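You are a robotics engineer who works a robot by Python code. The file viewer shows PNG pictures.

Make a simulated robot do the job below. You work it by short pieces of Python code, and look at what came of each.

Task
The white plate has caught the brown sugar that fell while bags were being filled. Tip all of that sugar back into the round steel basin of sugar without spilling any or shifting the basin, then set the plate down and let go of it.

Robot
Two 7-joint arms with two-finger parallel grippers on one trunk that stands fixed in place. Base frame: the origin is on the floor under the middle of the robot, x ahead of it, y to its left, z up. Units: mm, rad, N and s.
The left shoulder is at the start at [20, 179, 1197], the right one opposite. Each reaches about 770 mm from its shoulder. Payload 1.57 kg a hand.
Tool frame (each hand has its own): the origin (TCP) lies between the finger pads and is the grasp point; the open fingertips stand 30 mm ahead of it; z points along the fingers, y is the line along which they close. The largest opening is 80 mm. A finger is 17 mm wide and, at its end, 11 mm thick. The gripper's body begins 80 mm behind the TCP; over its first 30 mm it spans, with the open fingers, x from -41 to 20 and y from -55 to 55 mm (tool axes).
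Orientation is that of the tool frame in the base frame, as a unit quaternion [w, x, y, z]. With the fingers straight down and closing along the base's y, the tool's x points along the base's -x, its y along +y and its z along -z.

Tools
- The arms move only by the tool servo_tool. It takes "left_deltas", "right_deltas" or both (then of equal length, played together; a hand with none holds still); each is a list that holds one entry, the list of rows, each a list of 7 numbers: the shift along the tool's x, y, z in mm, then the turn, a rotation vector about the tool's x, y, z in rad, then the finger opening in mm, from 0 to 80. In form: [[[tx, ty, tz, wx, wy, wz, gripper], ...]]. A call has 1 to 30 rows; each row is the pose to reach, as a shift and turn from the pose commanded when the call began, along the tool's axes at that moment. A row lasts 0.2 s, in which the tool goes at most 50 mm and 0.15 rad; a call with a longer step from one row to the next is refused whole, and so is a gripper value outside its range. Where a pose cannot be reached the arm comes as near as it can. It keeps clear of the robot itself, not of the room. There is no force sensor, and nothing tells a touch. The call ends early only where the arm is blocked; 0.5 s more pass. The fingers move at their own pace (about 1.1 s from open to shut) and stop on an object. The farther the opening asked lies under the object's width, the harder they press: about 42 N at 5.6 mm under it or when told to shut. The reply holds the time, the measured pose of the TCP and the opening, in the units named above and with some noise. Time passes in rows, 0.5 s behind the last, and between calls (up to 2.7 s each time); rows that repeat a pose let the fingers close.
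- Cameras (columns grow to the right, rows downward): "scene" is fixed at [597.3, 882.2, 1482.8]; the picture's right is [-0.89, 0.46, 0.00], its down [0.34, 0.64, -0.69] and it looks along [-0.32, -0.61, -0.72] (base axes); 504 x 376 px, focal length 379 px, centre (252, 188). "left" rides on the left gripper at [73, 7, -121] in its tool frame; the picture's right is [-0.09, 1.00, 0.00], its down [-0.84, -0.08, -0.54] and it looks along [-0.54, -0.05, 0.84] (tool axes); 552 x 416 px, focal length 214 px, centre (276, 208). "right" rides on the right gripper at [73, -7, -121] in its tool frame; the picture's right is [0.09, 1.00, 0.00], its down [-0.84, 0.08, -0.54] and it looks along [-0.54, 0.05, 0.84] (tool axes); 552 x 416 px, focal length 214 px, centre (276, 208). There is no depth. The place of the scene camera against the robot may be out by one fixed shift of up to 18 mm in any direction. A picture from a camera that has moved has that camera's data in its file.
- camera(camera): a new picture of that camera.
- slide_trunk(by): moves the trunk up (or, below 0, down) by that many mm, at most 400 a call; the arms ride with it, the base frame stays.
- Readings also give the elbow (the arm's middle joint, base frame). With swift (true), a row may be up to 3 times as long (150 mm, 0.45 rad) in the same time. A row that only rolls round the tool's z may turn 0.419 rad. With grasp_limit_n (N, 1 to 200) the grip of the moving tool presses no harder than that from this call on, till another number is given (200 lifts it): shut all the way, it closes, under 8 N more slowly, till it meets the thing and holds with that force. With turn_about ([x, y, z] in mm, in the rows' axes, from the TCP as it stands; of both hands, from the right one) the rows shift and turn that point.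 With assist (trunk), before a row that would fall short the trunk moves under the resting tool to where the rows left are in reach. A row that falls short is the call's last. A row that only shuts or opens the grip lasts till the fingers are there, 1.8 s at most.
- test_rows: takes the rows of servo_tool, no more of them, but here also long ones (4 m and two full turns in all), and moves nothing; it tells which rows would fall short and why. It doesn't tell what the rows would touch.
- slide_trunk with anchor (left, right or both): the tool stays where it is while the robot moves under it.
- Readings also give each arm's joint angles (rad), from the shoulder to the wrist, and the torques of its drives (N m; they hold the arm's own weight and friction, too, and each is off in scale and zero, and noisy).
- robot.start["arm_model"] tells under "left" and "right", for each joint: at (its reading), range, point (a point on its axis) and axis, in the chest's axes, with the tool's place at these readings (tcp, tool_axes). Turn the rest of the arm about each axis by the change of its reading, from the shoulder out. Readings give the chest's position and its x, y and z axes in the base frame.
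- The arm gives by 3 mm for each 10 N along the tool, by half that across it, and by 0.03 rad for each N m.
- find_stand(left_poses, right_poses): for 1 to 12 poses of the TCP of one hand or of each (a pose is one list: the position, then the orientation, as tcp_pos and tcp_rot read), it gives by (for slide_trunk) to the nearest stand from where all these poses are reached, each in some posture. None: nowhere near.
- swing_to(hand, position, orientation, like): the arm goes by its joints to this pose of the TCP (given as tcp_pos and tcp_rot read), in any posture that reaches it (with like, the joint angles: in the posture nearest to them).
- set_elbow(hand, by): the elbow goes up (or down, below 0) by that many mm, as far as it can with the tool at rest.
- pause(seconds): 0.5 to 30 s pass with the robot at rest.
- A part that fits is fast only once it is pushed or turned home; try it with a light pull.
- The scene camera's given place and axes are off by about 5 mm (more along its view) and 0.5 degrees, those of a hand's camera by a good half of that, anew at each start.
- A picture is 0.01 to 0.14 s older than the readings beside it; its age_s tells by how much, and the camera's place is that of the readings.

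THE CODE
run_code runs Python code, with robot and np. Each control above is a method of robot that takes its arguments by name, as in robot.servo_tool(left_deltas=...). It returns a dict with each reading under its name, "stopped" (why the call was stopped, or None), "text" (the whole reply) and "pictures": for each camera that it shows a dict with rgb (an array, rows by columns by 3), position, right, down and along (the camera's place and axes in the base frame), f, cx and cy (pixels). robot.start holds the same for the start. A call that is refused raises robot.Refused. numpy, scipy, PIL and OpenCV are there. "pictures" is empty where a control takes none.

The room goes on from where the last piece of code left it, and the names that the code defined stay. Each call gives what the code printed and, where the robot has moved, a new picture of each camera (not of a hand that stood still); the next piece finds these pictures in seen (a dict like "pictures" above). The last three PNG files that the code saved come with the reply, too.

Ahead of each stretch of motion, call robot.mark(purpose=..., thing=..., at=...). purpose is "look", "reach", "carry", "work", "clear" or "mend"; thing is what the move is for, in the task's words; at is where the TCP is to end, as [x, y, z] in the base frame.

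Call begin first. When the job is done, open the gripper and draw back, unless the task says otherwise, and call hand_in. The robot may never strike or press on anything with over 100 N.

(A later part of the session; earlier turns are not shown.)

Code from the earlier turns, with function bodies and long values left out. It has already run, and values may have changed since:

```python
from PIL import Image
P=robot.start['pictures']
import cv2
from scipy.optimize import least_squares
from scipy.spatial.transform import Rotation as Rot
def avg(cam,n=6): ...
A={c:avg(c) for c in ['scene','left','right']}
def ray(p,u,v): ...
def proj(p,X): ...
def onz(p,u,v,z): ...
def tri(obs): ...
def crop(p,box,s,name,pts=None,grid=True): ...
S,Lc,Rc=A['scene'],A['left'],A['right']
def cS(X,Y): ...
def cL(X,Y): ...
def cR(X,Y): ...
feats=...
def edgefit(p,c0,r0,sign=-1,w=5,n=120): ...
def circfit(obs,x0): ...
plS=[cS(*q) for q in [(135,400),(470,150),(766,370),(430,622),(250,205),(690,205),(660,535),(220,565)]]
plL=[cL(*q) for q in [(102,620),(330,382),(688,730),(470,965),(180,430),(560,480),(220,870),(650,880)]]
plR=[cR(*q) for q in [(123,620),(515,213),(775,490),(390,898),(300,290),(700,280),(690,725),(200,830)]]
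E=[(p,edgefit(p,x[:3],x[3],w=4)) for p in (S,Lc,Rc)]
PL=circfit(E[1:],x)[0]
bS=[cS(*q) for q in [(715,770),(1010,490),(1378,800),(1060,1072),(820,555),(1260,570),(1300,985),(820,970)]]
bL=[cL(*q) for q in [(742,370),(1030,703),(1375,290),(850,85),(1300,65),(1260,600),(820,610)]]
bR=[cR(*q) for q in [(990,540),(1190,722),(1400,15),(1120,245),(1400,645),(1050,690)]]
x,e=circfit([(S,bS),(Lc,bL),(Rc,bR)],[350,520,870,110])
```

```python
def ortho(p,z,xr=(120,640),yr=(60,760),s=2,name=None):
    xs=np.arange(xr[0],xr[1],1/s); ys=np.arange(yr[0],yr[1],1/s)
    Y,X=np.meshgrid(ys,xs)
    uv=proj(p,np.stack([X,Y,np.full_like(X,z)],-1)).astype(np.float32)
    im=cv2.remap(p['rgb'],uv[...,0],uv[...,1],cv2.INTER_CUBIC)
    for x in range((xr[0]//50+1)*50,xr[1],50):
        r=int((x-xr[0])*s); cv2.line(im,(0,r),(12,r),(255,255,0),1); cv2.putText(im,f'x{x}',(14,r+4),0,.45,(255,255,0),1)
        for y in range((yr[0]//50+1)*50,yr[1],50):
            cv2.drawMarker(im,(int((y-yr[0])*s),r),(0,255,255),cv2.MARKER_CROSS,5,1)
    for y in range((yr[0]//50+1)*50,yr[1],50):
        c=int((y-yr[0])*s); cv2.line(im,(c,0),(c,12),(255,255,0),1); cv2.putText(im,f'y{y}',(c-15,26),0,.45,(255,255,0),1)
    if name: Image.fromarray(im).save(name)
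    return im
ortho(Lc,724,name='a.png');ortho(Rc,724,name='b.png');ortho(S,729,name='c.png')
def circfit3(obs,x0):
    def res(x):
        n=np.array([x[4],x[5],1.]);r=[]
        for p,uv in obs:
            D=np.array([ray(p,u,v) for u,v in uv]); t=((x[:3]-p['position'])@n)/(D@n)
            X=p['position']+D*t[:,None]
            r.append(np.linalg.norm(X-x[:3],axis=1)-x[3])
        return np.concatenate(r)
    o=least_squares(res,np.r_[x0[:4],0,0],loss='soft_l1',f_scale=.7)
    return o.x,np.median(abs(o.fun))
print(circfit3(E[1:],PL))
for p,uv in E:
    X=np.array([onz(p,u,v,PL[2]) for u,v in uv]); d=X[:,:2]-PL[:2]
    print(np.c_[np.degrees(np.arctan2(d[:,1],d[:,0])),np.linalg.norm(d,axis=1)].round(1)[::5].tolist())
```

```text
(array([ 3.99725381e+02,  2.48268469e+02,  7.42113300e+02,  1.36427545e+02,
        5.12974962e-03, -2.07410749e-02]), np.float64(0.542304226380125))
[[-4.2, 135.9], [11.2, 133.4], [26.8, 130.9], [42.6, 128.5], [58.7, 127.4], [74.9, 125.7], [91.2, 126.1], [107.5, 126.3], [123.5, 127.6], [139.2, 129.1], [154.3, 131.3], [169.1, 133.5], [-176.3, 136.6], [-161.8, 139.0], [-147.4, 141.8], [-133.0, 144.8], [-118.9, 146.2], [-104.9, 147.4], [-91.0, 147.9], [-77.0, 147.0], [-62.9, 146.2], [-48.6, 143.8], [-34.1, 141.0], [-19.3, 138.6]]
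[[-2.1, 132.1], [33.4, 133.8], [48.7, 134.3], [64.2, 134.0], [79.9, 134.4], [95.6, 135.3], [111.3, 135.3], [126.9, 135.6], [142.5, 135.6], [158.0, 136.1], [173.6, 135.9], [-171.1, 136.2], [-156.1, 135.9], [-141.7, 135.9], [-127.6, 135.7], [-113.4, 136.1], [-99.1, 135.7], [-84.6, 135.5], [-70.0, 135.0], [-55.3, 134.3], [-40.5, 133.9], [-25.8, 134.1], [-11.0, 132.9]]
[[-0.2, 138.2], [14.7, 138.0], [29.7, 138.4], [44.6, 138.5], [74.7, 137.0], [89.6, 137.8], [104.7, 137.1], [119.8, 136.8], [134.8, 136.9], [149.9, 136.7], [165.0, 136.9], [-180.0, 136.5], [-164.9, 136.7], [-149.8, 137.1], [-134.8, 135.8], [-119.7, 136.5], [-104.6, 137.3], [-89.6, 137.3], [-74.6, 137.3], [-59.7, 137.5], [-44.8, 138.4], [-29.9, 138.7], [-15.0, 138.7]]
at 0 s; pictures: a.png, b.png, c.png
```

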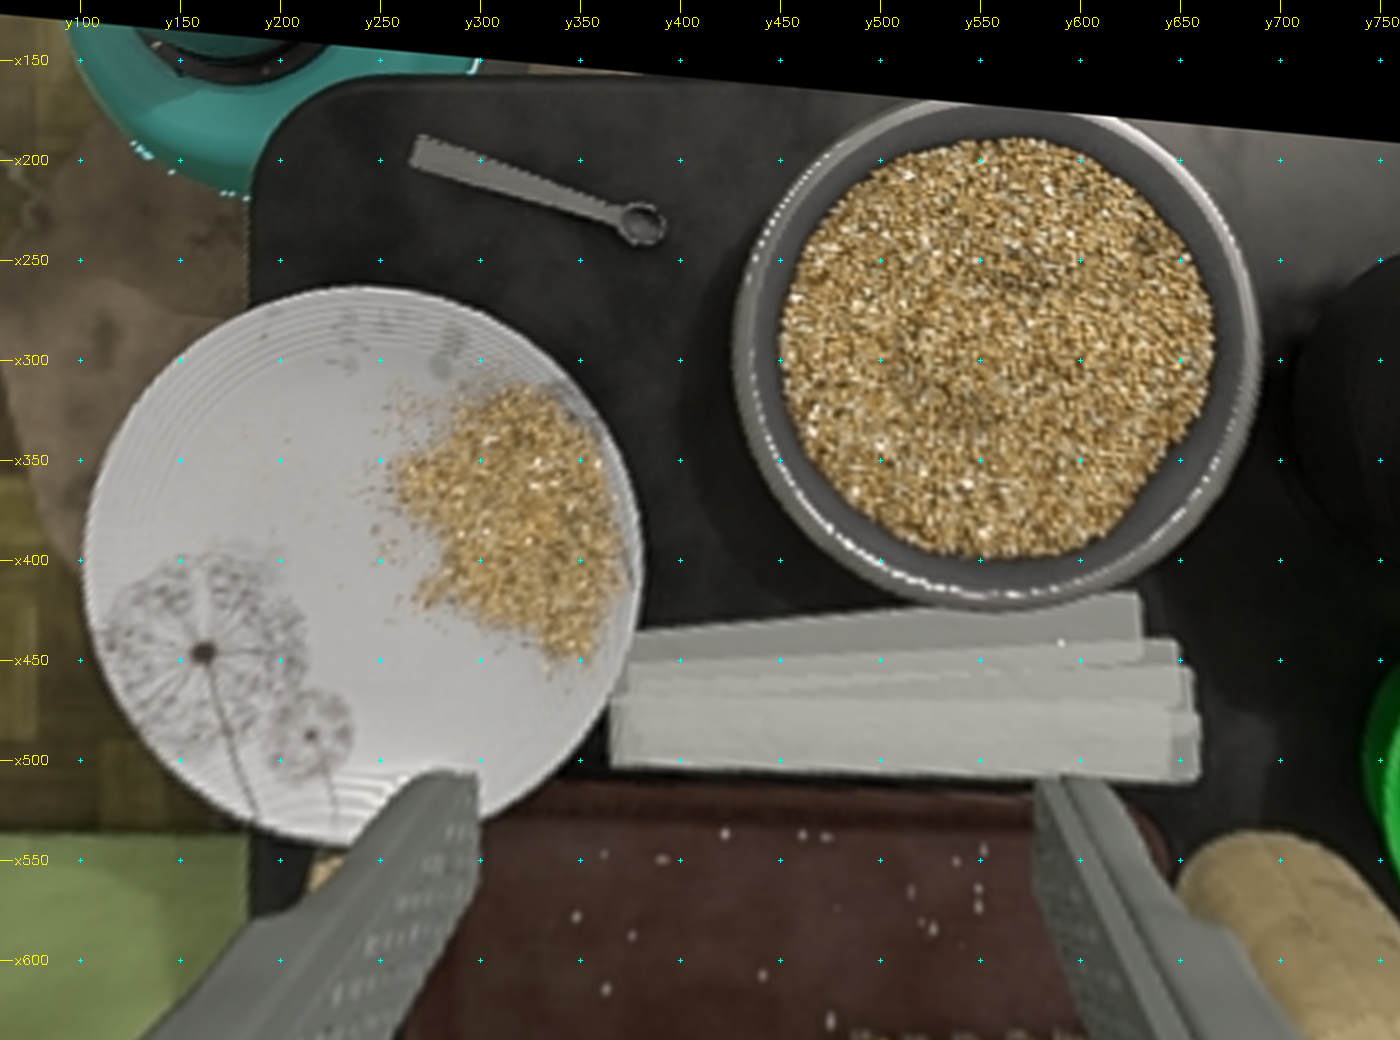

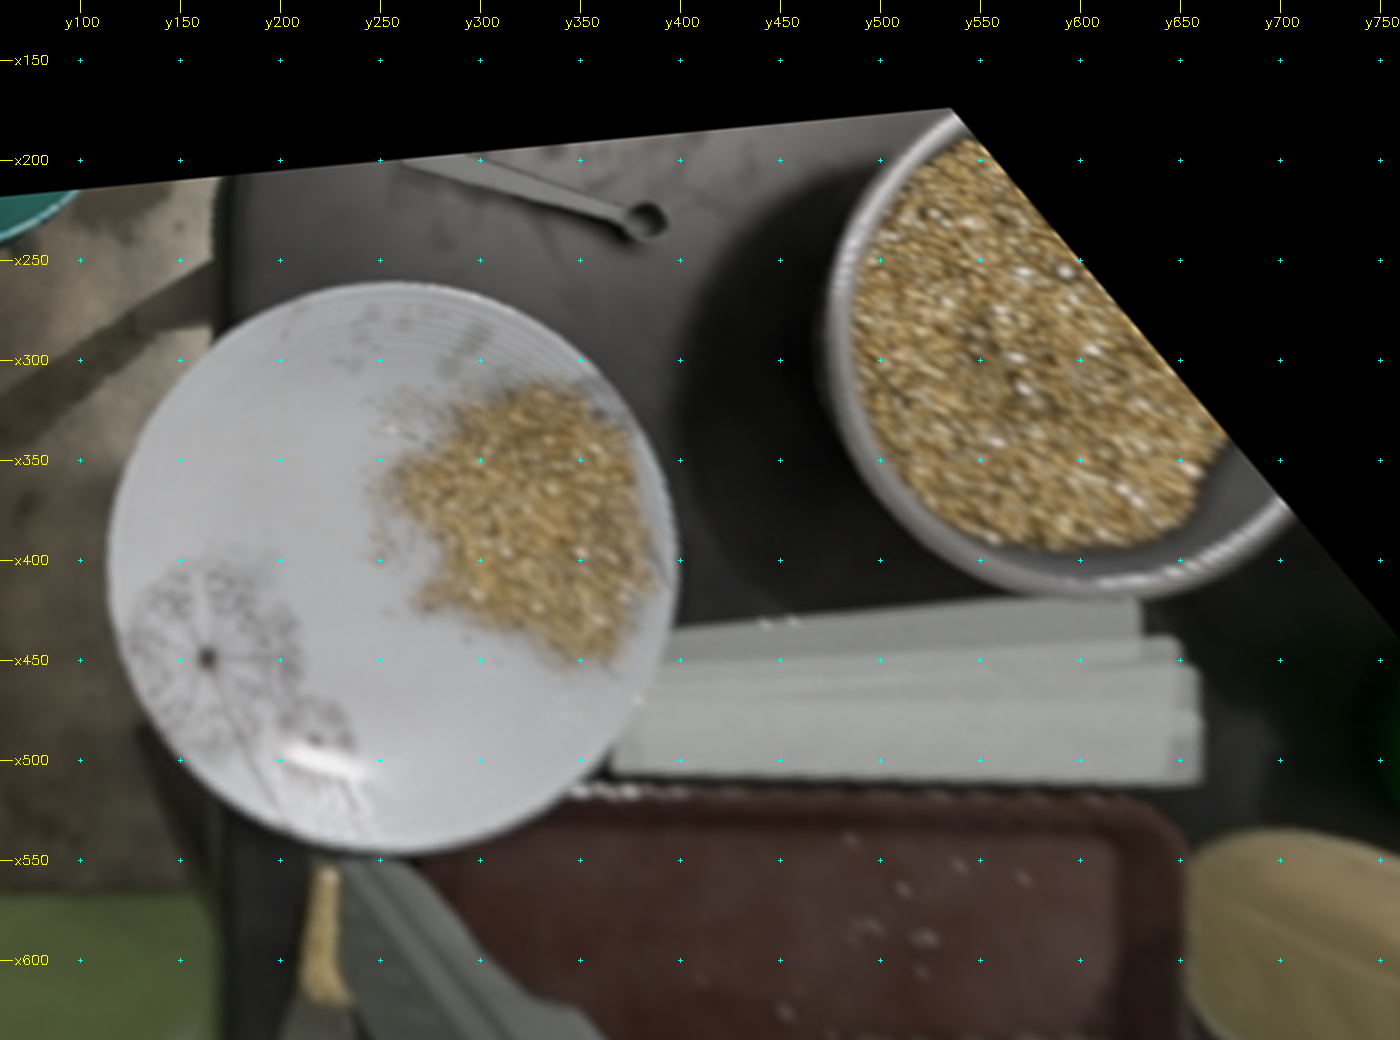

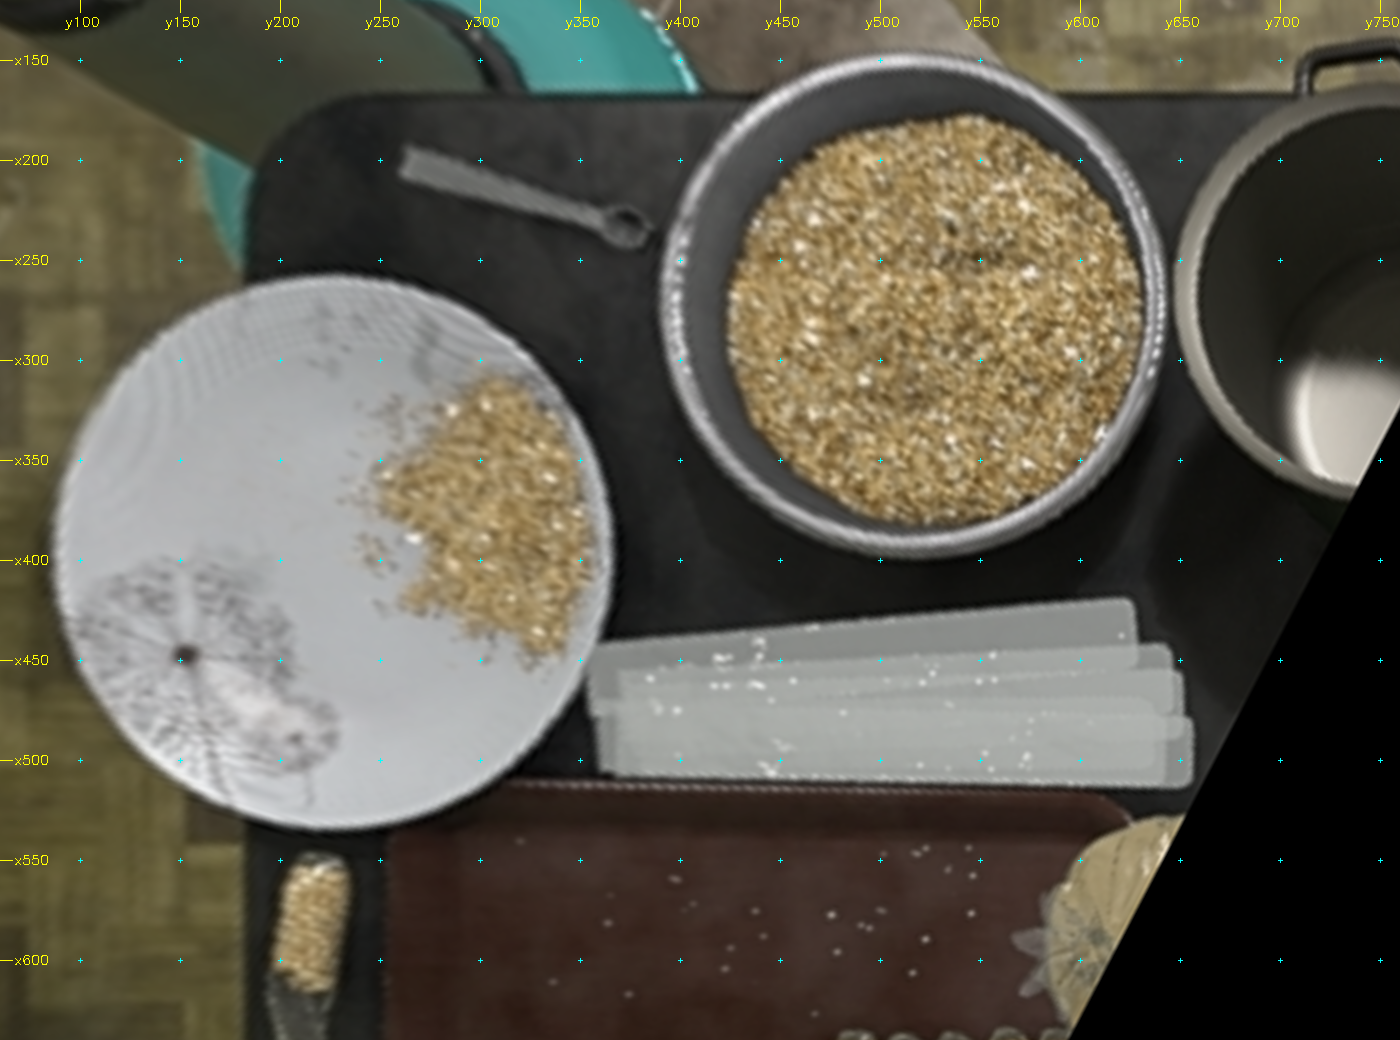

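```python
# small bundle adjustment with priors on the cameras
def adj(p,x):
    q=dict(p);R=Rot.from_rotvec(x[3:6]).as_matrix()
    q['position']=p['position']+x[:3]
    for k in ['right','down','along']: q[k]=R@p[k]
    return q
fl=[k for k in feats if sum(q is not None for q in feats[k])>1]
bE=[(S,bS),(Lc,bL),(Rc,bR)]
def rays(p,uv):
    uv=np.asarray(uv);D=p['along']+np.outer((uv[:,0]-p['cx'])/p['f'],p['right'])+np.outer((uv[:,1]-p['cy'])/p['f'],p['down']);return D
def onZ(p,uv,z):
    D=rays(p,uv);return p['position']+D*((z-p['position'][2])/D[:,2])[:,None]
def res(x):
    cs=[adj(p,x[6*i:6*i+6]) for i,p in enumerate((S,Lc,Rc))]
    r=[x[0:3]/10,x[3:6]/.006,x[6:9]/2,x[9:12]/.004,x[12:15]/2,x[15:18]/.004]
    pl=x[18:22];ba=x[22:26]
    for c,(p,uv),b,bias in zip(cs,E,bE,x[26:29]):
        r.append((np.linalg.norm(onZ(c,uv,pl[2])[:,:2]-pl[:2],axis=1)-pl[3]-bias)/2)
        r.append((np.linalg.norm(onZ(c,b[1],ba[2])[:,:2]-ba[:2],axis=1)-ba[3]-bias)/1.5)
    r.append(x[26:29]/.7)
    for j,k in enumerate(fl):
        X=x[29+3*j:32+3*j]
        for c,cf,q in zip(cs,[cS,cL,cR],feats[k]):
            if q is not None: r.append((proj(c,X)-cf(*q))/.4)
    return np.concatenate(r)
x0=np.r_[np.zeros(18),PL,[292,549,776,118],0,0,0,np.concatenate([tri([(p,*c(*q)) for p,c,q in zip([S,Lc,Rc],[cS,cL,cR],feats[k]) if q is not None])[0] for k in fl])]
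o=least_squares(res,x0,loss='soft_l1');x=o.x
np.set_printoptions(suppress=True,precision=3,linewidth=160)
print(x[:18].reshape(3,6));print('plate',x[18:22],'basin',x[22:26],x[26:29]);print({k:x[29+3*j:32+3*j].round(1) for j,k in enumerate(fl)})
S2,L2,R2=[adj(p,x[6*i:6*i+6]) for i,p in enumerate((S,Lc,Rc))]
PL=x[18:22].copy();BA=x[22:26].copy()
ims=[ortho(c,PL[2]-12,xr=(250,550),yr=(100,400),s=2.5) for c in (S2,L2,R2)]
Image.fromarray(np.hstack(ims[:2])).save('a.png');Image.fromarray(np.hstack(ims[1:])).save('b.png')
# radial profile by photo-consistency
from scipy.ndimage import map_coordinates,gaussian_filter
G=[cv2.cvtColor(c['rgb'],cv2.COLOR_RGB2GRAY).astype(float) for c in (S2,L2,R2)]
G=[gaussian_filter(g,.7)-gaussian_filter(g,3) for g in G]
for (a0,a1) in [(-85,-10),(130,200),(65,130)]:
  print('sector',a0,a1)
  for r0 in range(40,128,8):
    th=np.radians(np.arange(a0,a1,.5));rr=np.arange(r0-4,r0+4.1,1);T,RR=np.meshgrid(th,rr)
    zs=np.arange(710,755,.5);sc=[]
    for z in zs:
        X=np.stack([PL[0]+RR*np.cos(T),PL[1]+RR*np.sin(T),z+0*T],-1).reshape(-1,3)
        v=[map_coordinates(g,proj(c,X)[:,::-1].T,order=1) for g,c in zip(G,(S2,L2,R2))]
        C=np.corrcoef(v);sc.append([C[0,1],C[0,2],C[1,2]])
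    sc=np.array(sc);print(r0,zs[sc.argmax(0)],sc.max(0).round(2),zs[sc.sum(1).argmax()])
```

```text
[[ 1.168 -0.328  3.69   0.007 -0.    -0.004]
 [-0.226 -0.5    1.831 -0.003 -0.002  0.006]
 [ 0.178  0.515 -2.231  0.003  0.    -0.003]]
plate [399.897 248.282 747.106 134.982] basin [293.08  546.452 780.724 118.24 ] [-0.126 -0.338  0.541]
{'dand': array([446.6, 162.8, 732.4]), 'dand2': array([487.6, 216.2, 731. ]), 'spoonbowl': array([233.4, 378.9, 730.5]), 'spoon_end1': array([188.8, 265.9, 723.2]), 'spoon_end2': array([202.8, 259.7, 720.4]), 'bagc': array([504.9, 365.3, 725.6]), 'bagfar2': array([440.1, 646.9, 724.5]), 'bagfar3': array([510.8, 658.9, 725.6])}
sector -85 -10
40 [727.5 725.5 724.5] [0.93 0.87 0.93] 725.5
48 [726.  726.5 727. ] [0.97 0.98 0.97] 726.5
56 [726.5 726.5 726. ] [0.98 0.98 0.99] 726.5
64 [727.5 726.5 726. ] [0.95 0.97 0.97] 726.5
72 [727. 727. 726.] [0.9  0.93 0.97] 726.5
80 [728.5 728.5 727. ] [0.84 0.81 0.96] 728.0
88 [732.5 730.  729.5] [0.7  0.74 0.91] 730.0
96 [733.  731.5 730.5] [0.94 0.76 0.88] 731.5
104 [736.5 733.  732. ] [0.88 0.43 0.57] 733.0
112 [739.5 739.  738. ] [0.93 0.87 0.88] 739.0
120 [742. 742. 741.] [0.82 0.83 0.92] 741.5
sector 130 200
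40 [741.  720.5 728.5] [0.41 0.39 0.68] 726.5
48 [727.  720.  747.5] [0.21 0.6  0.37] 719.5
56 [731. 729. 729.] [0.71 0.66 0.4 ] 730.0
64 [742.  729.  734.5] [0.24 0.46 0.4 ] 730.0
72 [730.5 729.5 729. ] [0.32 0.52 0.47] 729.5
80 [742.  749.5 732.5] [0.32 0.36 0.46] 732.0
88 [754.5 735.  729. ] [0.26 0.51 0.57] 734.0
96 [736.5 735.  732.5] [0.49 0.38 0.51] 734.5
104 [738.5 737.  735.5] [0.53 0.4  0.51] 737.0
112 [741.5 740.  740. ] [0.68 0.64 0.65] 740.0
120 [742.5 743.5 744. ] [0.78 0.71 0.83] 743.5
sector 65 130
40 [740.5 712.  731.5] [0.32 0.34 0.59] 732.0
48 [740.5 715.  716.5] [0.37 0.43 0.28] 715.0
56 [734.5 737.5 739. ] [0.53 0.37 0.26] 737.5
64 [736. 733. 735.] [0.31 0.41 0.3 ] 734.5
72 [734.5 736.  731.5] [0.22 0.31 0.35] 734.0
80 [752.5 735.5 740.5] [0.33 0.2  0.23] 738.5
88 [737.5 737.  736.5] [0.41 0.34 0.58] 737.0
96 [739.  753.5 732.5] [0.27 0.34 0.25] 737.0
104 [742.  724.5 745. ] [0.14 0.2  0.28] 744.0
112 [743.5 743.5 746.5] [0.22 0.28 0.34] 744.5
120 [744.  745.5 746.5] [0.44 0.29 0.34] 745.5
at 0 s; pictures: a.png, b.png
```

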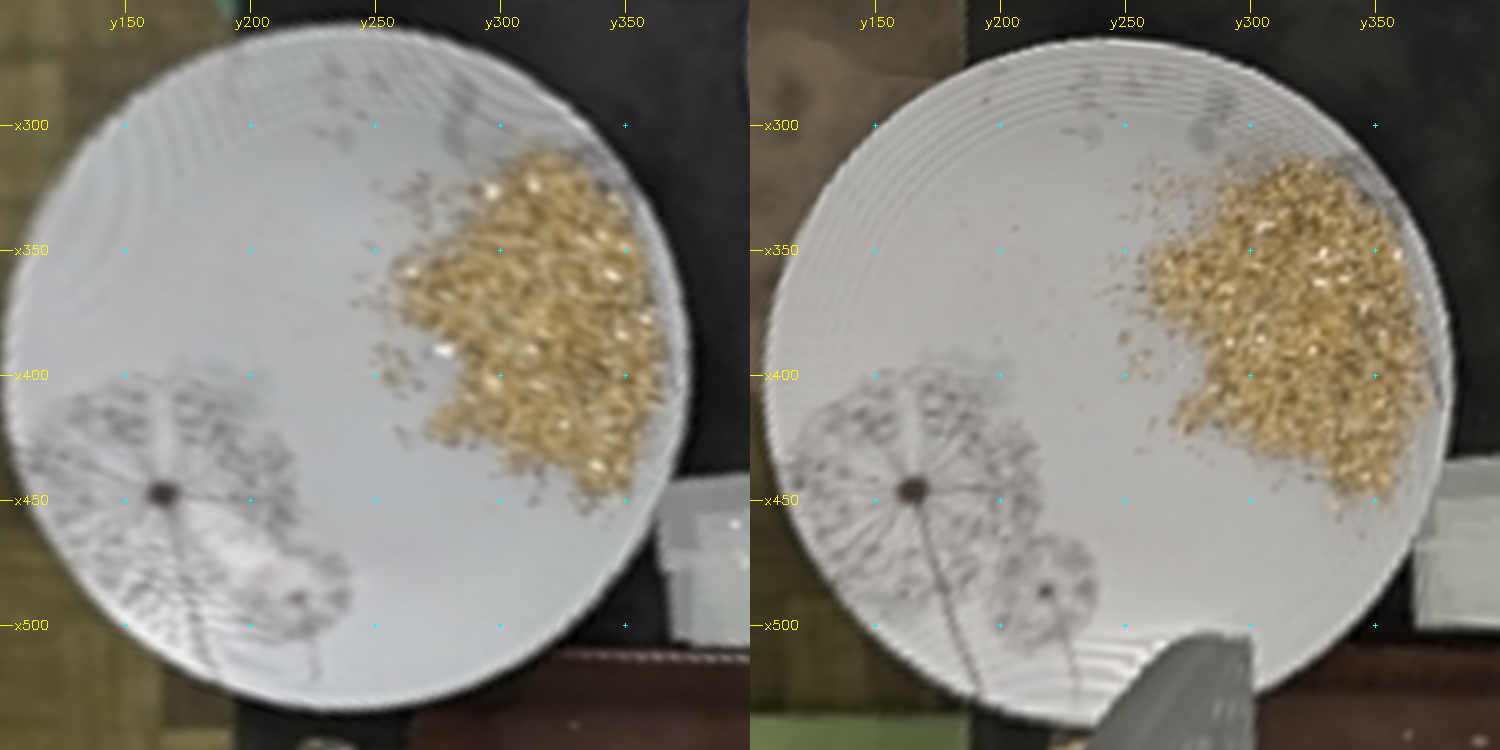

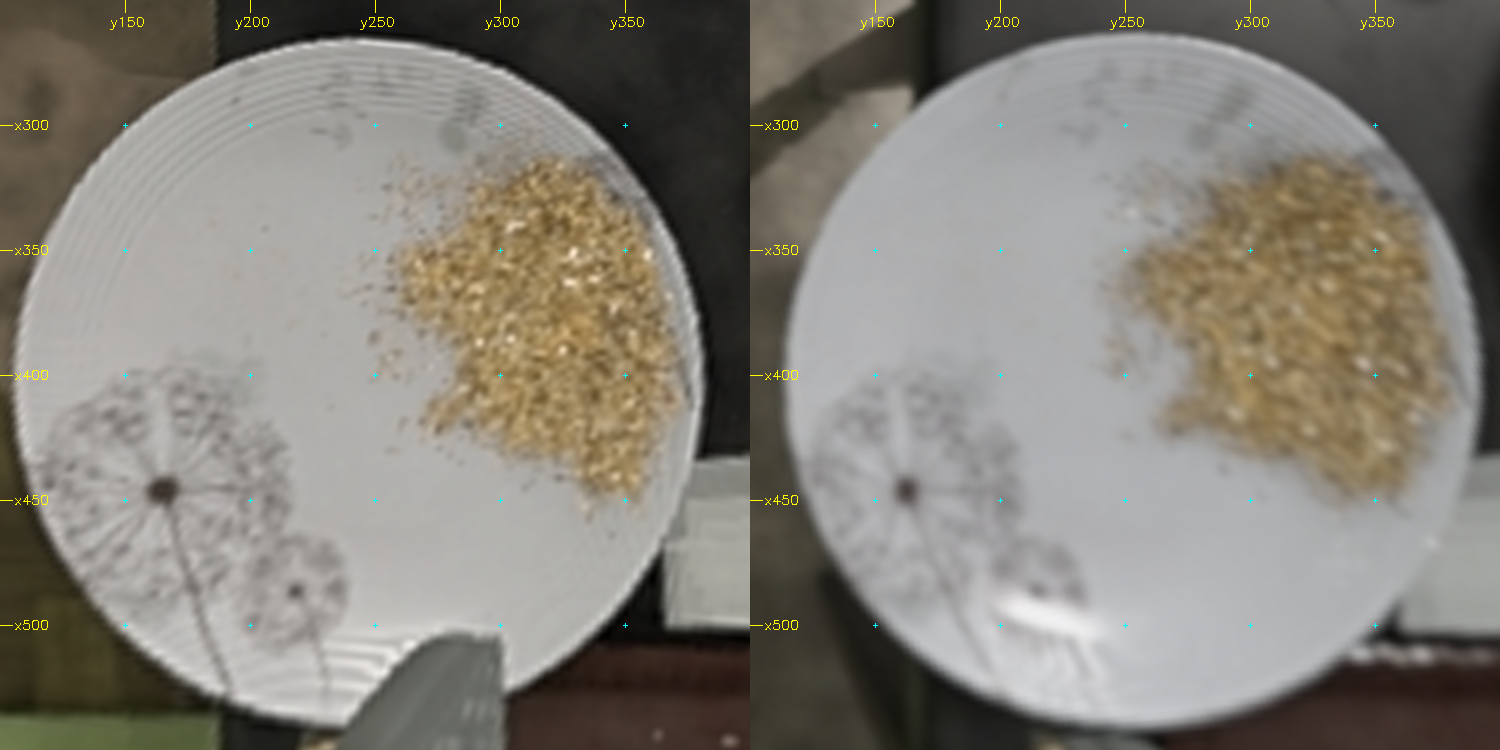

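```python
Z=np.array([0,0,1.])
def quat(R):
    q=Rot.from_matrix(R).as_quat();return [float(q[3]),float(q[0]),float(q[1]),float(q[2])]
def qR(q): return Rot.from_quat([q[1],q[2],q[3],q[0]]).as_matrix()
def hv(az): return np.array([np.cos(np.radians(az)),np.sin(np.radians(az)),0])
def gR(az,pitch,flip=False):
    a=hv(az);p=np.radians(pitch);z=a*np.cos(p)-Z*np.sin(p);y=a*np.sin(p)+Z*np.cos(p)
    if flip:y=-y
    return np.c_[np.cross(y,z),y,z]
PC=np.array([PL[0],PL[1],747.]);PR=135.
def grasp(az,flip=False,pitch=22):
    return np.r_[PC[:2],741.5]-hv(az)*123,gR(az,pitch,flip)
def platepose(g,saz,lip,az,tilt):
    # TCP pose so that the rim point at plate azimuth saz is at lip, heading az, tipped by tilt
    l0=PC+hv(saz)*PR
    Q=Rot.from_rotvec(np.cross(Z,hv(az))*np.radians(tilt)).as_matrix()@Rot.from_rotvec(Z*np.radians(az-saz)).as_matrix()
    return np.asarray(lip)+Q@(g[0]-l0),Q@g[1]
def pl(p): return [float(v) for v in p[0]]+quat(p[1])
for hand in ['left','right']:
  for az in [100,90,75]:
    for flip in [False,True]:
        g=grasp(az,flip)
        ps=[g]+[platepose(g,100,[296,531,z],100,t) for z,t in [(820,0),(800,40),(790,70)]]
        out=[]
        for sel in ([0],[1],[3],[0,1,2,3]):
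            r=robot.find_stand(**{hand+'_poses':[pl(ps[i]) for i in sel]})
            out.append(r['text'].replace('\n',' ')[:60])
        print(hand,az,flip,out)
```

```text
left 100 False ['by: None', 'by: -100.0', 'by: 0.0', 'by: None']
left 100 True ['by: None', 'by: -100.0', 'by: 0.0', 'by: None']
left 90 False ['by: -100.0', 'by: 0.0', 'by: 0.0', 'by: -100.0']
left 90 True ['by: -100.0', 'by: 0.0', 'by: 0.0', 'by: -100.0']
left 75 False ['by: -100.0', 'by: 0.0', 'by: 0.0', 'by: None']
left 75 True ['by: -200.0', 'by: 0.0', 'by: 0.0', 'by: -200.0']
right 100 False ['by: -200.0', 'by: -200.0', 'by: None', 'by: None']
right 100 True ['by: -200.0', 'by: -200.0', 'by: None', 'by: None']
right 90 False ['by: -200.0', 'by: -100.0', 'by: None', 'by: None']
right 90 True ['by: -200.0', 'by: -100.0', 'by: None', 'by: None']
right 75 False ['by: -100.0', 'by: -100.0', 'by: None', 'by: None']
right 75 True ['by: -100.0', 'by: -100.0', 'by: None', 'by: None']
at 0 s; pictures: scene
```

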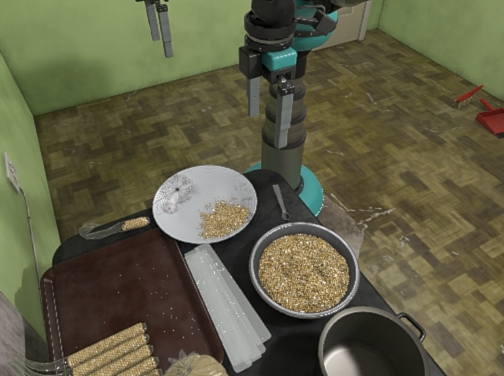

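```python
AM=robot.start['arm_model']
def fk(hand,q,cz,full=False):
    m=AM[hand];R=np.eye(3);t=np.zeros(3);pts=[]
    for i in range(7):
        p=np.array(m['point'][i]);a=np.array(m['axis'][i]);a=a/np.linalg.norm(a)
        pts.append(R@p+t+[0,1.3*0,cz])
        Ri=Rot.from_rotvec(a*(q[i]-m['at'][i])).as_matrix()
        t=R@(p-Ri@p)+t;R=R@Ri
    P=R@np.array(m['tcp'])+t+[0,0,cz];RR=R@np.array(m['tool_axes']).T
    return (P,RR,np.array(pts)) if full else (P,RR)
def ik(hand,P,R,q0,cz,wm=0.0):
    lo,hi=np.array(AM[hand]['range']).T
    def f(q):
        p,r=fk(hand,q,cz)
        marg=np.minimum(q-lo,hi-q)
        return np.r_[(p-P),300*Rot.from_matrix(r@R.T).as_rotvec(),0.5*(q-q0),wm*np.maximum(0,.45-marg)]
    o=least_squares(f,np.clip(q0,lo+1e-3,hi-1e-3),bounds=(lo,hi))
    return o.x,np.linalg.norm(o.fun[:6]),np.minimum(o.x-lo,hi-o.x)
from scipy.spatial.transform import Slerp
def interp(a,b,n):
    sl=Slerp([0,1],Rot.from_matrix([a[1],b[1]]))
    return [(a[0]+(b[0]-a[0])*t,sl(t).as_matrix()) for t in np.linspace(0,1,n+1)[1:]]
q0=np.array(robot.start['left_joint angles'])
for az in [95,90,85,80]:
  for dz in [-100,-160,-220]:
    cz=1197+dz
    g=grasp(az);pre=(g[0]-g[1][:,2]*70,g[1])
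    st=fk('left',q0,cz)
    key=[pre,g,(g[0]+[0,0,80],g[1])]+[platepose(g,100,[296,531,z],100,t) for z,t in [(820,0),(800,40),(790,75)]]
    q=q0;cur=st;txt=[]
    for k in key:
        for p in interp(cur,k,8 if k is pre else 2):
            q,e,m=ik('left',*p,q,cz,wm=3)
        cur=k;txt.append(f'e{e:.0f} m{m.min():.2f}@{m.argmin()+1}')
        if k is g: qg=q.copy()
    print(az,dz,txt,qg.round(2),q.round(2))
```

```text
95 -100 ['e268 m0.00@1', 'e238 m0.00@1', 'e201 m0.00@1', 'e95 m0.00@1', 'e0 m0.33@4', 'e0 m0.43@6'] [-1.15  2.57  0.74  2.07  1.41 -1.62  1.41] [ 0.34  1.97 -0.22  1.65  2.07 -1.57  0.14]
95 -160 ['e244 m0.00@1', 'e209 m0.00@1', 'e178 m0.00@1', 'e60 m0.00@1', 'e0 m0.34@2', 'e0 m0.39@6'] [-1.15  2.57  0.84  2.05  1.45 -1.77  1.38] [ 0.2   2.14 -0.12  1.51  2.25 -1.62  0.04]
95 -220 ['e224 m0.00@1', 'e185 m0.00@1', 'e163 m0.00@1', 'e41 m0.00@2', 'e0 m0.26@2', 'e0 m0.26@6'] [-1.15  2.57  0.95  2.04  1.48 -1.92  1.35] [ 0.1   2.24  0.01  1.31  2.33 -1.75 -0.03]
90 -100 ['e261 m0.00@1', 'e232 m0.00@1', 'e194 m0.00@1', 'e91 m0.00@1', 'e0 m0.21@4', 'e0 m0.46@6'] [-1.15  2.57  0.73  2.12  1.34 -1.62  1.39] [ 0.62  1.94 -0.43  1.75  2.   -1.55  0.14]
90 -160 ['e237 m0.00@1', 'e203 m0.00@1', 'e170 m0.00@1', 'e56 m0.00@1', 'e0 m0.28@4', 'e0 m0.43@6'] [-1.15  2.57  0.84  2.11  1.39 -1.77  1.36] [ 0.4   2.1  -0.22  1.62  2.19 -1.58  0.06]
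90 -220 ['e217 m0.00@1', 'e178 m0.00@1', 'e155 m0.00@1', 'e37 m0.00@2', 'e0 m0.30@2', 'e0 m0.31@6'] [-1.15  2.57  0.95  2.09  1.43 -1.92  1.33] [ 0.26  2.2  -0.06  1.43  2.29 -1.69 -0.01]
85 -100 ['e254 m0.00@1', 'e226 m0.00@1', 'e187 m0.00@1', 'e87 m0.00@1', 'e0 m0.10@4', 'e0 m0.50@2'] [-1.15  2.57  0.72  2.17  1.28 -1.62  1.38] [ 0.72  2.06 -0.6   1.85  2.06 -1.38  0.07]
85 -160 ['e229 m0.00@1', 'e196 m0.00@1', 'e163 m0.00@1', 'e52 m0.00@1', 'e0 m0.17@4', 'e0 m0.44@6'] [-1.15  2.57  0.83  2.16  1.33 -1.77  1.34] [ 0.63  2.05 -0.34  1.72  2.11 -1.57  0.08]
85 -220 ['e208 m0.00@1', 'e171 m0.00@1', 'e147 m0.00@1', 'e33 m0.00@2', 'e0 m0.29@4', 'e0 m0.36@6'] [-1.15  2.57  0.95  2.15  1.37 -1.92  1.31] [ 0.44  2.17 -0.15  1.54  2.25 -1.65  0.  ]
80 -100 ['e246 m0.00@1', 'e219 m0.00@1', 'e180 m0.00@1', 'e84 m0.00@1', 'e0 m0.00@4', 'e0 m0.45@2'] [-1.15  2.57  0.71  2.22  1.21 -1.62  1.36] [ 0.88  2.12 -0.74  1.93  2.05 -1.3   0.03]
80 -160 ['e221 m0.00@1', 'e189 m0.00@1', 'e155 m0.00@1', 'e49 m0.00@1', 'e0 m0.07@4', 'e0 m0.47@6'] [-1.15  2.57  0.82  2.22  1.26 -1.76  1.33] [ 0.86  2.05 -0.5   1.81  2.07 -1.54  0.07]
80 -220 ['e200 m0.00@1', 'e163 m0.00@1', 'e138 m0.00@1', 'e30 m0.00@2', 'e0 m0.19@4', 'e0 m0.40@6'] [-1.15  2.57  0.94  2.21  1.32 -1.92  1.29] [ 0.62  2.14 -0.25  1.64  2.2  -1.61  0.01]
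at 0 s; pictures: none, as the robot has not moved
```

```python
import time
def rod(a,t):
    K=np.array([[0,-a[2],a[1]],[a[2],0,-a[0]],[-a[1],a[0],0]]);return np.eye(3)+np.sin(t)*K+(1-np.cos(t))*K@K
MM={h:(np.array(AM[h]['point']),np.array([np.array(a)/np.linalg.norm(a) for a in AM[h]['axis']]),np.array(AM[h]['at']),np.array(AM[h]['tcp']),np.array(AM[h]['tool_axes']).T,np.array(AM[h]['range'])) for h in AM}
def fkj(hand,q,cz):
    pt,ax,at,tcp,TA,_=MM[hand];R=np.eye(3);t=np.array([0,0,cz],float);ps=[];aa=[]
    for i in range(7):
        ps.append(R@pt[i]+t);aa.append(R@ax[i]);Ri=rod(ax[i],q[i]-at[i]);t=R@(pt[i]-Ri@pt[i])+t;R=R@Ri
    P=R@tcp+t;ps=np.array(ps);aa=np.array(aa)
    J=np.r_[np.cross(aa,P-ps).T,300*aa.T]
    return P,R@TA,ps,J
def ik2(hand,P,R,q,cz,it=60,center=0.):
    lo,hi=MM[hand][5].T;q=np.array(q,float)
    for k in range(it):
        p,r,ps,J=fkj(hand,q,cz);e=np.r_[P-p,300*Rot.from_matrix(R@r.T).as_rotvec()]
        if np.linalg.norm(e)<.05 and (center==0 or k>12): break
        Jp=J.T@np.linalg.inv(J@J.T+np.eye(6)*20)
        dq=Jp@e
        if center and k<12:
            gr=np.maximum(0,.7-(q-lo))**2-np.maximum(0,.7-(hi-q))**2
            n=np.linalg.svd(J)[2][-1];dq+=center*n*(n@gr)
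        dq*=min(1,.4/max(abs(dq).max(),1e-9));q=np.clip(q+dq,lo,hi)
    return q,np.linalg.norm(e),np.minimum(q-lo,hi-q),ps
rng=np.random.default_rng(0)
def allik(hand,P,R,cz,n=40):
    lo,hi=MM[hand][5].T;out=[]
    for i in range(n):
        q,e,m,ps=ik2(hand,P,R,rng.uniform(lo,hi),cz)
        if e<1:
            for j in range(3): q,e,m,ps=ik2(hand,P,R,q,cz,center=1.)
            if e<1 and not any(abs(q-o[0]).max()<.35 for o in out): out.append((q,m.min(),m.argmin()+1,ps[3]))
    return out
t=time.time()
for az in [90]:
  for dz in [-100,-200]:
    for flip in [False,True]:
      g=grasp(az,flip)
      for nm,k in [('grasp',g),('pour',platepose(g,100,[296,531,790],100,72))]:
        print(az,dz,flip,nm)
        for q,m,j,el in allik('left',*k,1197+dz): print('    ',q.round(2),round(m,2),j,el.round())
print(time.time()-t)
```

```text
90 -100 False grasp
     [ 1.24 -0.18 -2.26  0.87 -1.89  1.99 -1.95] 0.02 6 [281. 107. 987.]
     [ 0.5  -0.37 -0.38  0.87  1.94  2.01 -2.83] 0.0 6 [172.  65. 874.]
     [ 1.24 -0.18 -2.26  0.87  1.25 -1.99  1.19] 0.02 6 [281. 107. 987.]
90 -100 False pour
     [ 2.35 -0.05  1.79  1.83  1.    1.32  1.64] 0.35 2 [ 232.  191. 1298.]
     [ 0.12  2.53 -0.57  1.83 -0.52  1.    2.88] 0.03 2 [  17.  358. 1328.]
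     [ 1.76  1.66 -1.25  1.83  1.71 -1.9   0.32] 0.11 6 [  19.  472. 1106.]
     [ 0.52  2.02 -0.39  1.83  2.02 -1.46  0.18] 0.55 2 [ -15.  446. 1211.]
     [ 1.81  1.66 -1.29  1.83 -1.44  1.9  -2.83] 0.11 6 [  19.  472. 1105.]
     [-0.66  1.48  1.24  1.83  1.66 -1.96  0.32] 0.04 6 [  28.  472. 1091.]
     [ 2.35 -0.05  1.79  1.83 -2.14 -1.32 -1.5 ] 0.35 2 [ 232.  191. 1298.]
     [ 0.73  1.85 -0.43  1.83 -1.26  1.64 -2.89] 0.12 7 [  -7.  462. 1166.]
90 -100 True grasp
     [ 0.49 -0.4  -0.31  0.87  1.86  1.97  0.3 ] 0.0 2 [169.  59. 876.]
     [ 1.24 -0.18 -2.26  0.87  1.25 -1.99 -1.96] 0.02 6 [281. 107. 987.]
     [ 1.24 -0.18 -2.26  0.87 -1.89  1.99  1.19] 0.02 6 [281. 107. 987.]
90 -100 True pour
     [ 0.52  2.02 -0.39  1.83 -1.12  1.46  0.18] 0.55 2 [ -15.  446. 1211.]
     [ 0.72  1.85 -0.43  1.83  1.88 -1.64 -2.89] 0.12 7 [  -6.  462. 1166.]
     [-0.66  1.48  1.23  1.83 -1.48  1.96  0.32] 0.04 6 [  28.  472. 1092.]
     [ 1.35  1.68 -0.87  1.83 -1.4   1.84  0.31] 0.16 6 [  13.  471. 1117.]
     [ 2.46 -0.02  1.89  1.83  0.9   1.23 -1.43] 0.38 2 [ 211.  199. 1318.]
     [ 2.35 -0.05  1.79  1.83 -2.14 -1.32  1.64] 0.35 2 [ 232.  191. 1298.]
90 -200 False grasp
     [ 1.62 -0.15 -2.37  1.25  1.61 -1.98  1.3 ] 0.03 6 [306. 117. 992.]
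     [ 1.62 -0.15 -2.37  1.25 -1.53  1.98 -1.85] 0.03 6 [306. 117. 992.]
90 -200 False pour
     [ 2.51 -0.06  1.73  1.58  0.81  1.53  1.83] 0.34 2 [ 196.  190. 1231.]
     [ 0.2   2.51 -0.38  1.58 -0.56  1.38  2.95] 0.05 2 [   1.  358. 1227.]
     [ 0.31  1.99  0.11  1.58 -1.09  1.8  -2.95] 0.05 7 [  10.  444. 1122.]
     [ 0.31  2.17 -0.08  1.58  2.21 -1.64  0.09] 0.37 6 [  -3.  421. 1160.]
     [ 2.48 -0.06  1.69  1.58 -2.3  -1.56 -1.33] 0.34 2 [ 202.  189. 1226.]
90 -200 True grasp
     [ 1.62 -0.15 -2.37  1.25 -1.54  1.98  1.3 ] 0.03 6 [306. 117. 992.]
     [ 1.62 -0.15 -2.37  1.25  1.61 -1.98 -1.85] 0.03 6 [306. 117. 992.]
90 -200 True pour
     [ 0.31  1.99  0.11  1.58  2.05 -1.8  -2.95] 0.05 7 [  10.  444. 1122.]
     [ 2.48 -0.06  1.7   1.58 -2.3  -1.56  1.81] 0.34 2 [ 202.  189. 1226.]
     [ 0.31  2.17 -0.08  1.58 -0.93  1.64  0.09] 0.37 6 [  -3.  421. 1160.]
     [ 2.51 -0.06  1.73  1.58  0.81  1.53 -1.31] 0.34 2 [ 196.  190. 1231.]
     [ 0.22  2.46 -0.33  1.58  2.52 -1.41  3.  ] 0.0 7 [  -2.  370. 1218.]
15.99660849571228
at 0 s; pictures: none, as the robot has not moved
```

```python
P0,R0,ps0,J0=fkj('left',np.zeros(7),0);ax0=(J0[3:]/300).T
print(P0,R0,ps0.round(1),ax0.round(3))
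import scipy;print(scipy.__version__)
```

```text
[  20.082  179.247 -769.925] [[-1. -0. -0.]
 [-0.  1.  0.]
 [ 0.  0. -1.]] [[  20.   113.2    0. ]
 [  20.   179.2    0. ]
 [  20.   179.2  -87.4]
 [  48.3  179.2 -291.2]
 [  20.   179.2 -377.2]
 [  20.   179.2 -559.9]
 [  20.   179.2 -614.9]] [[ 0. -1.  0.]
 [ 1.  0. -0.]
 [ 0. -0.  1.]
 [ 0. -1. -0.]
 [-0. -0.  1.]
 [ 0. -1. -0.]
 [ 0. -0.  1.]]
1.16.1
at 0 s; pictures: none, as the robot has not moved
```

```python
import warnings;warnings.filterwarnings('ignore')
LO,HI=MM['left'][5].T
SH=np.array([20,179.2+1.3,0.]);U=ps0[3]-ps0[1];F=ps0[5]-ps0[3]
q4s=np.linspace(.22,2.52,500);dW=np.array([np.linalg.norm(U+rod(ax0[3],t)@F) for t in q4s])
NS=120;SW=np.linspace(-np.pi,np.pi,NS,endpoint=False)
wrap=lambda a:(a+np.pi)%(2*np.pi)-np.pi
def sols(P,R,cz):
    W=P-R[:,2]*210-(SH+[0,0,cz]);d=np.linalg.norm(W)
    if d>dW[0] or d<dW[-1]: return None
    q4=np.interp(-d,-dW,q4s);R4=rod(ax0[3],q4);w0=(U+R4@F)/d;u=W/d
    e0=U-(U@w0)*w0;e0/=np.linalg.norm(e0);e1=Z-(Z@u)*u;e1/=np.linalg.norm(e1)
    B=np.c_[u,e1,np.cross(u,e1)]@np.c_[w0,e0,np.cross(w0,e0)].T
    Rs=Rot.from_rotvec(np.outer(SW,u))*Rot.from_matrix(B)
    a=Rs.as_euler('YXZ');a[:,0]*=-1
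    a2=np.c_[wrap(a[:,0]+np.pi),wrap(np.pi-a[:,1]),wrap(a[:,2]+np.pi)]
    Rw=(Rs*Rot.from_matrix(R4)).inv()*Rot.from_matrix(R@R0.T)
    b=Rw.as_euler('ZYZ');b[:,1]*=-1
    b2=np.c_[wrap(b[:,0]+np.pi),-b[:,1],wrap(b[:,2]+np.pi)]
    Q=np.concatenate([np.c_[x,np.full(NS,q4),y] for x in (a,a2) for y in (b,b2)])
    el=np.tile(Rs.apply(U)+SH+[0,0,cz],(4,1))
    return Q,np.minimum(Q-LO,HI-Q).min(1),el
def dp(path,czs,step=.45):
    prev=None;hist=[]
    for (P,R),cz in zip(path,czs):
        s=sols(P,R,cz)
        if s is None: return -9,None
        Q,m,el=s;k=m>-.15;Q,m,el=Q[k],m[k],el[k]
        if len(Q)==0: return -9,None
        if prev is None: val=m;cost=np.zeros(len(m));bp=None
        else:
            D=abs(Q[:,None]-prev[0][None]).max(2)
            V=np.where(D<step,prev[1][None],-9);V=np.minimum(V,m[:,None])
            C=prev[2][None]+D**2
            bp=(V-.02*C).argmax(1);ii=np.arange(len(Q));val=V[ii,bp];cost=C[ii,bp]+np.maximum(0,.35-m)**2*3
        hist.append((Q,m,el,bp));prev=(Q,val,cost)
    i=(val-.02*cost).argmax();best=val[i];out=[]
    for Q,m,el,bp in hist[::-1]:
        out.append((Q[i],m[i],el[i]))
        if bp is not None:i=bp[i]
    return best,out[::-1]
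def mkpath(az,h,flip,saz=104,t0=12):
    g=grasp(az,flip);pre=(g[0]-g[1][:,2]*65,g[1]);up=(g[0]+[0,0,70],g[1])
    lip=BA[:3]*[1,1,0]-hv(h)*15
    path=[pre]+interp(pre,g,2)+interp(g,up,2)
    k=platepose(g,saz,lip+[0,0,825],h,t0);path+=interp(up,k,8)
    for t in np.arange(t0+5,79,5): path.append(platepose(g,saz,lip+[0,0,np.interp(t,[t0,45,80],[825,800,792])],h,t))
    return path
t=time.time();RES=[]
for flip in [False,True]:
 for az in [65,75,85]:
  for h in [70,85,100,115]:
    row=[]
    for dz in [0,-50,-100,-150,-200,-250]:
        path=mkpath(az,h,flip);b,o=dp(path,[1197.6+dz]*len(path));row.append(round(b,2));RES.append((b,flip,az,h,dz))
    print(flip,az,h,np.array(row))
print(time.time()-t)
```

```text
False 65 70 [-9 -9 -9 -9 -9 -9]
False 65 85 [-9 -9 -9 -9 -9 -9]
False 65 100 [-9 -9 -9 -9 -9 -9]
False 65 115 [-9.   -9.   -9.   -9.   -0.02 -0.02]
False 75 70 [-9 -9 -9 -9 -9 -9]
False 75 85 [-9 -9 -9 -9 -9 -9]
False 75 100 [-9 -9 -9 -9 -9 -9]
False 75 115 [ 0.08  0.08  0.03  0.05 -0.08 -0.1 ]
False 85 70 [-9 -9 -9 -9 -9 -9]
False 85 85 [-9 -9 -9 -9 -9 -9]
False 85 100 [-9.    0.01  0.01 -0.09 -0.14 -9.  ]
False 85 115 [-9.    0.02  0.04 -0.08 -0.08 -0.09]
True 65 70 [-9 -9 -9 -9 -9 -9]
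True 65 85 [-9 -9 -9 -9 -9 -9]
True 65 100 [-9 -9 -9 -9 -9 -9]
True 65 115 [-9.   -9.   -9.   -9.   -0.02 -0.02]
True 75 70 [-9 -9 -9 -9 -9 -9]
True 75 85 [-9 -9 -9 -9 -9 -9]
True 75 100 [-9 -9 -9 -9 -9 -9]
True 75 115 [ 0.08  0.08  0.03  0.05 -0.08 -0.1 ]
True 85 70 [-9 -9 -9 -9 -9 -9]
True 85 85 [-9 -9 -9 -9 -9 -9]
True 85 100 [-9.    0.01  0.01 -0.09 -0.14 -9.  ]
True 85 115 [-9.    0.02  0.04 -0.08 -0.08 -0.09]
7.354250431060791
at 0 s; pictures: none, as the robot has not moved
```

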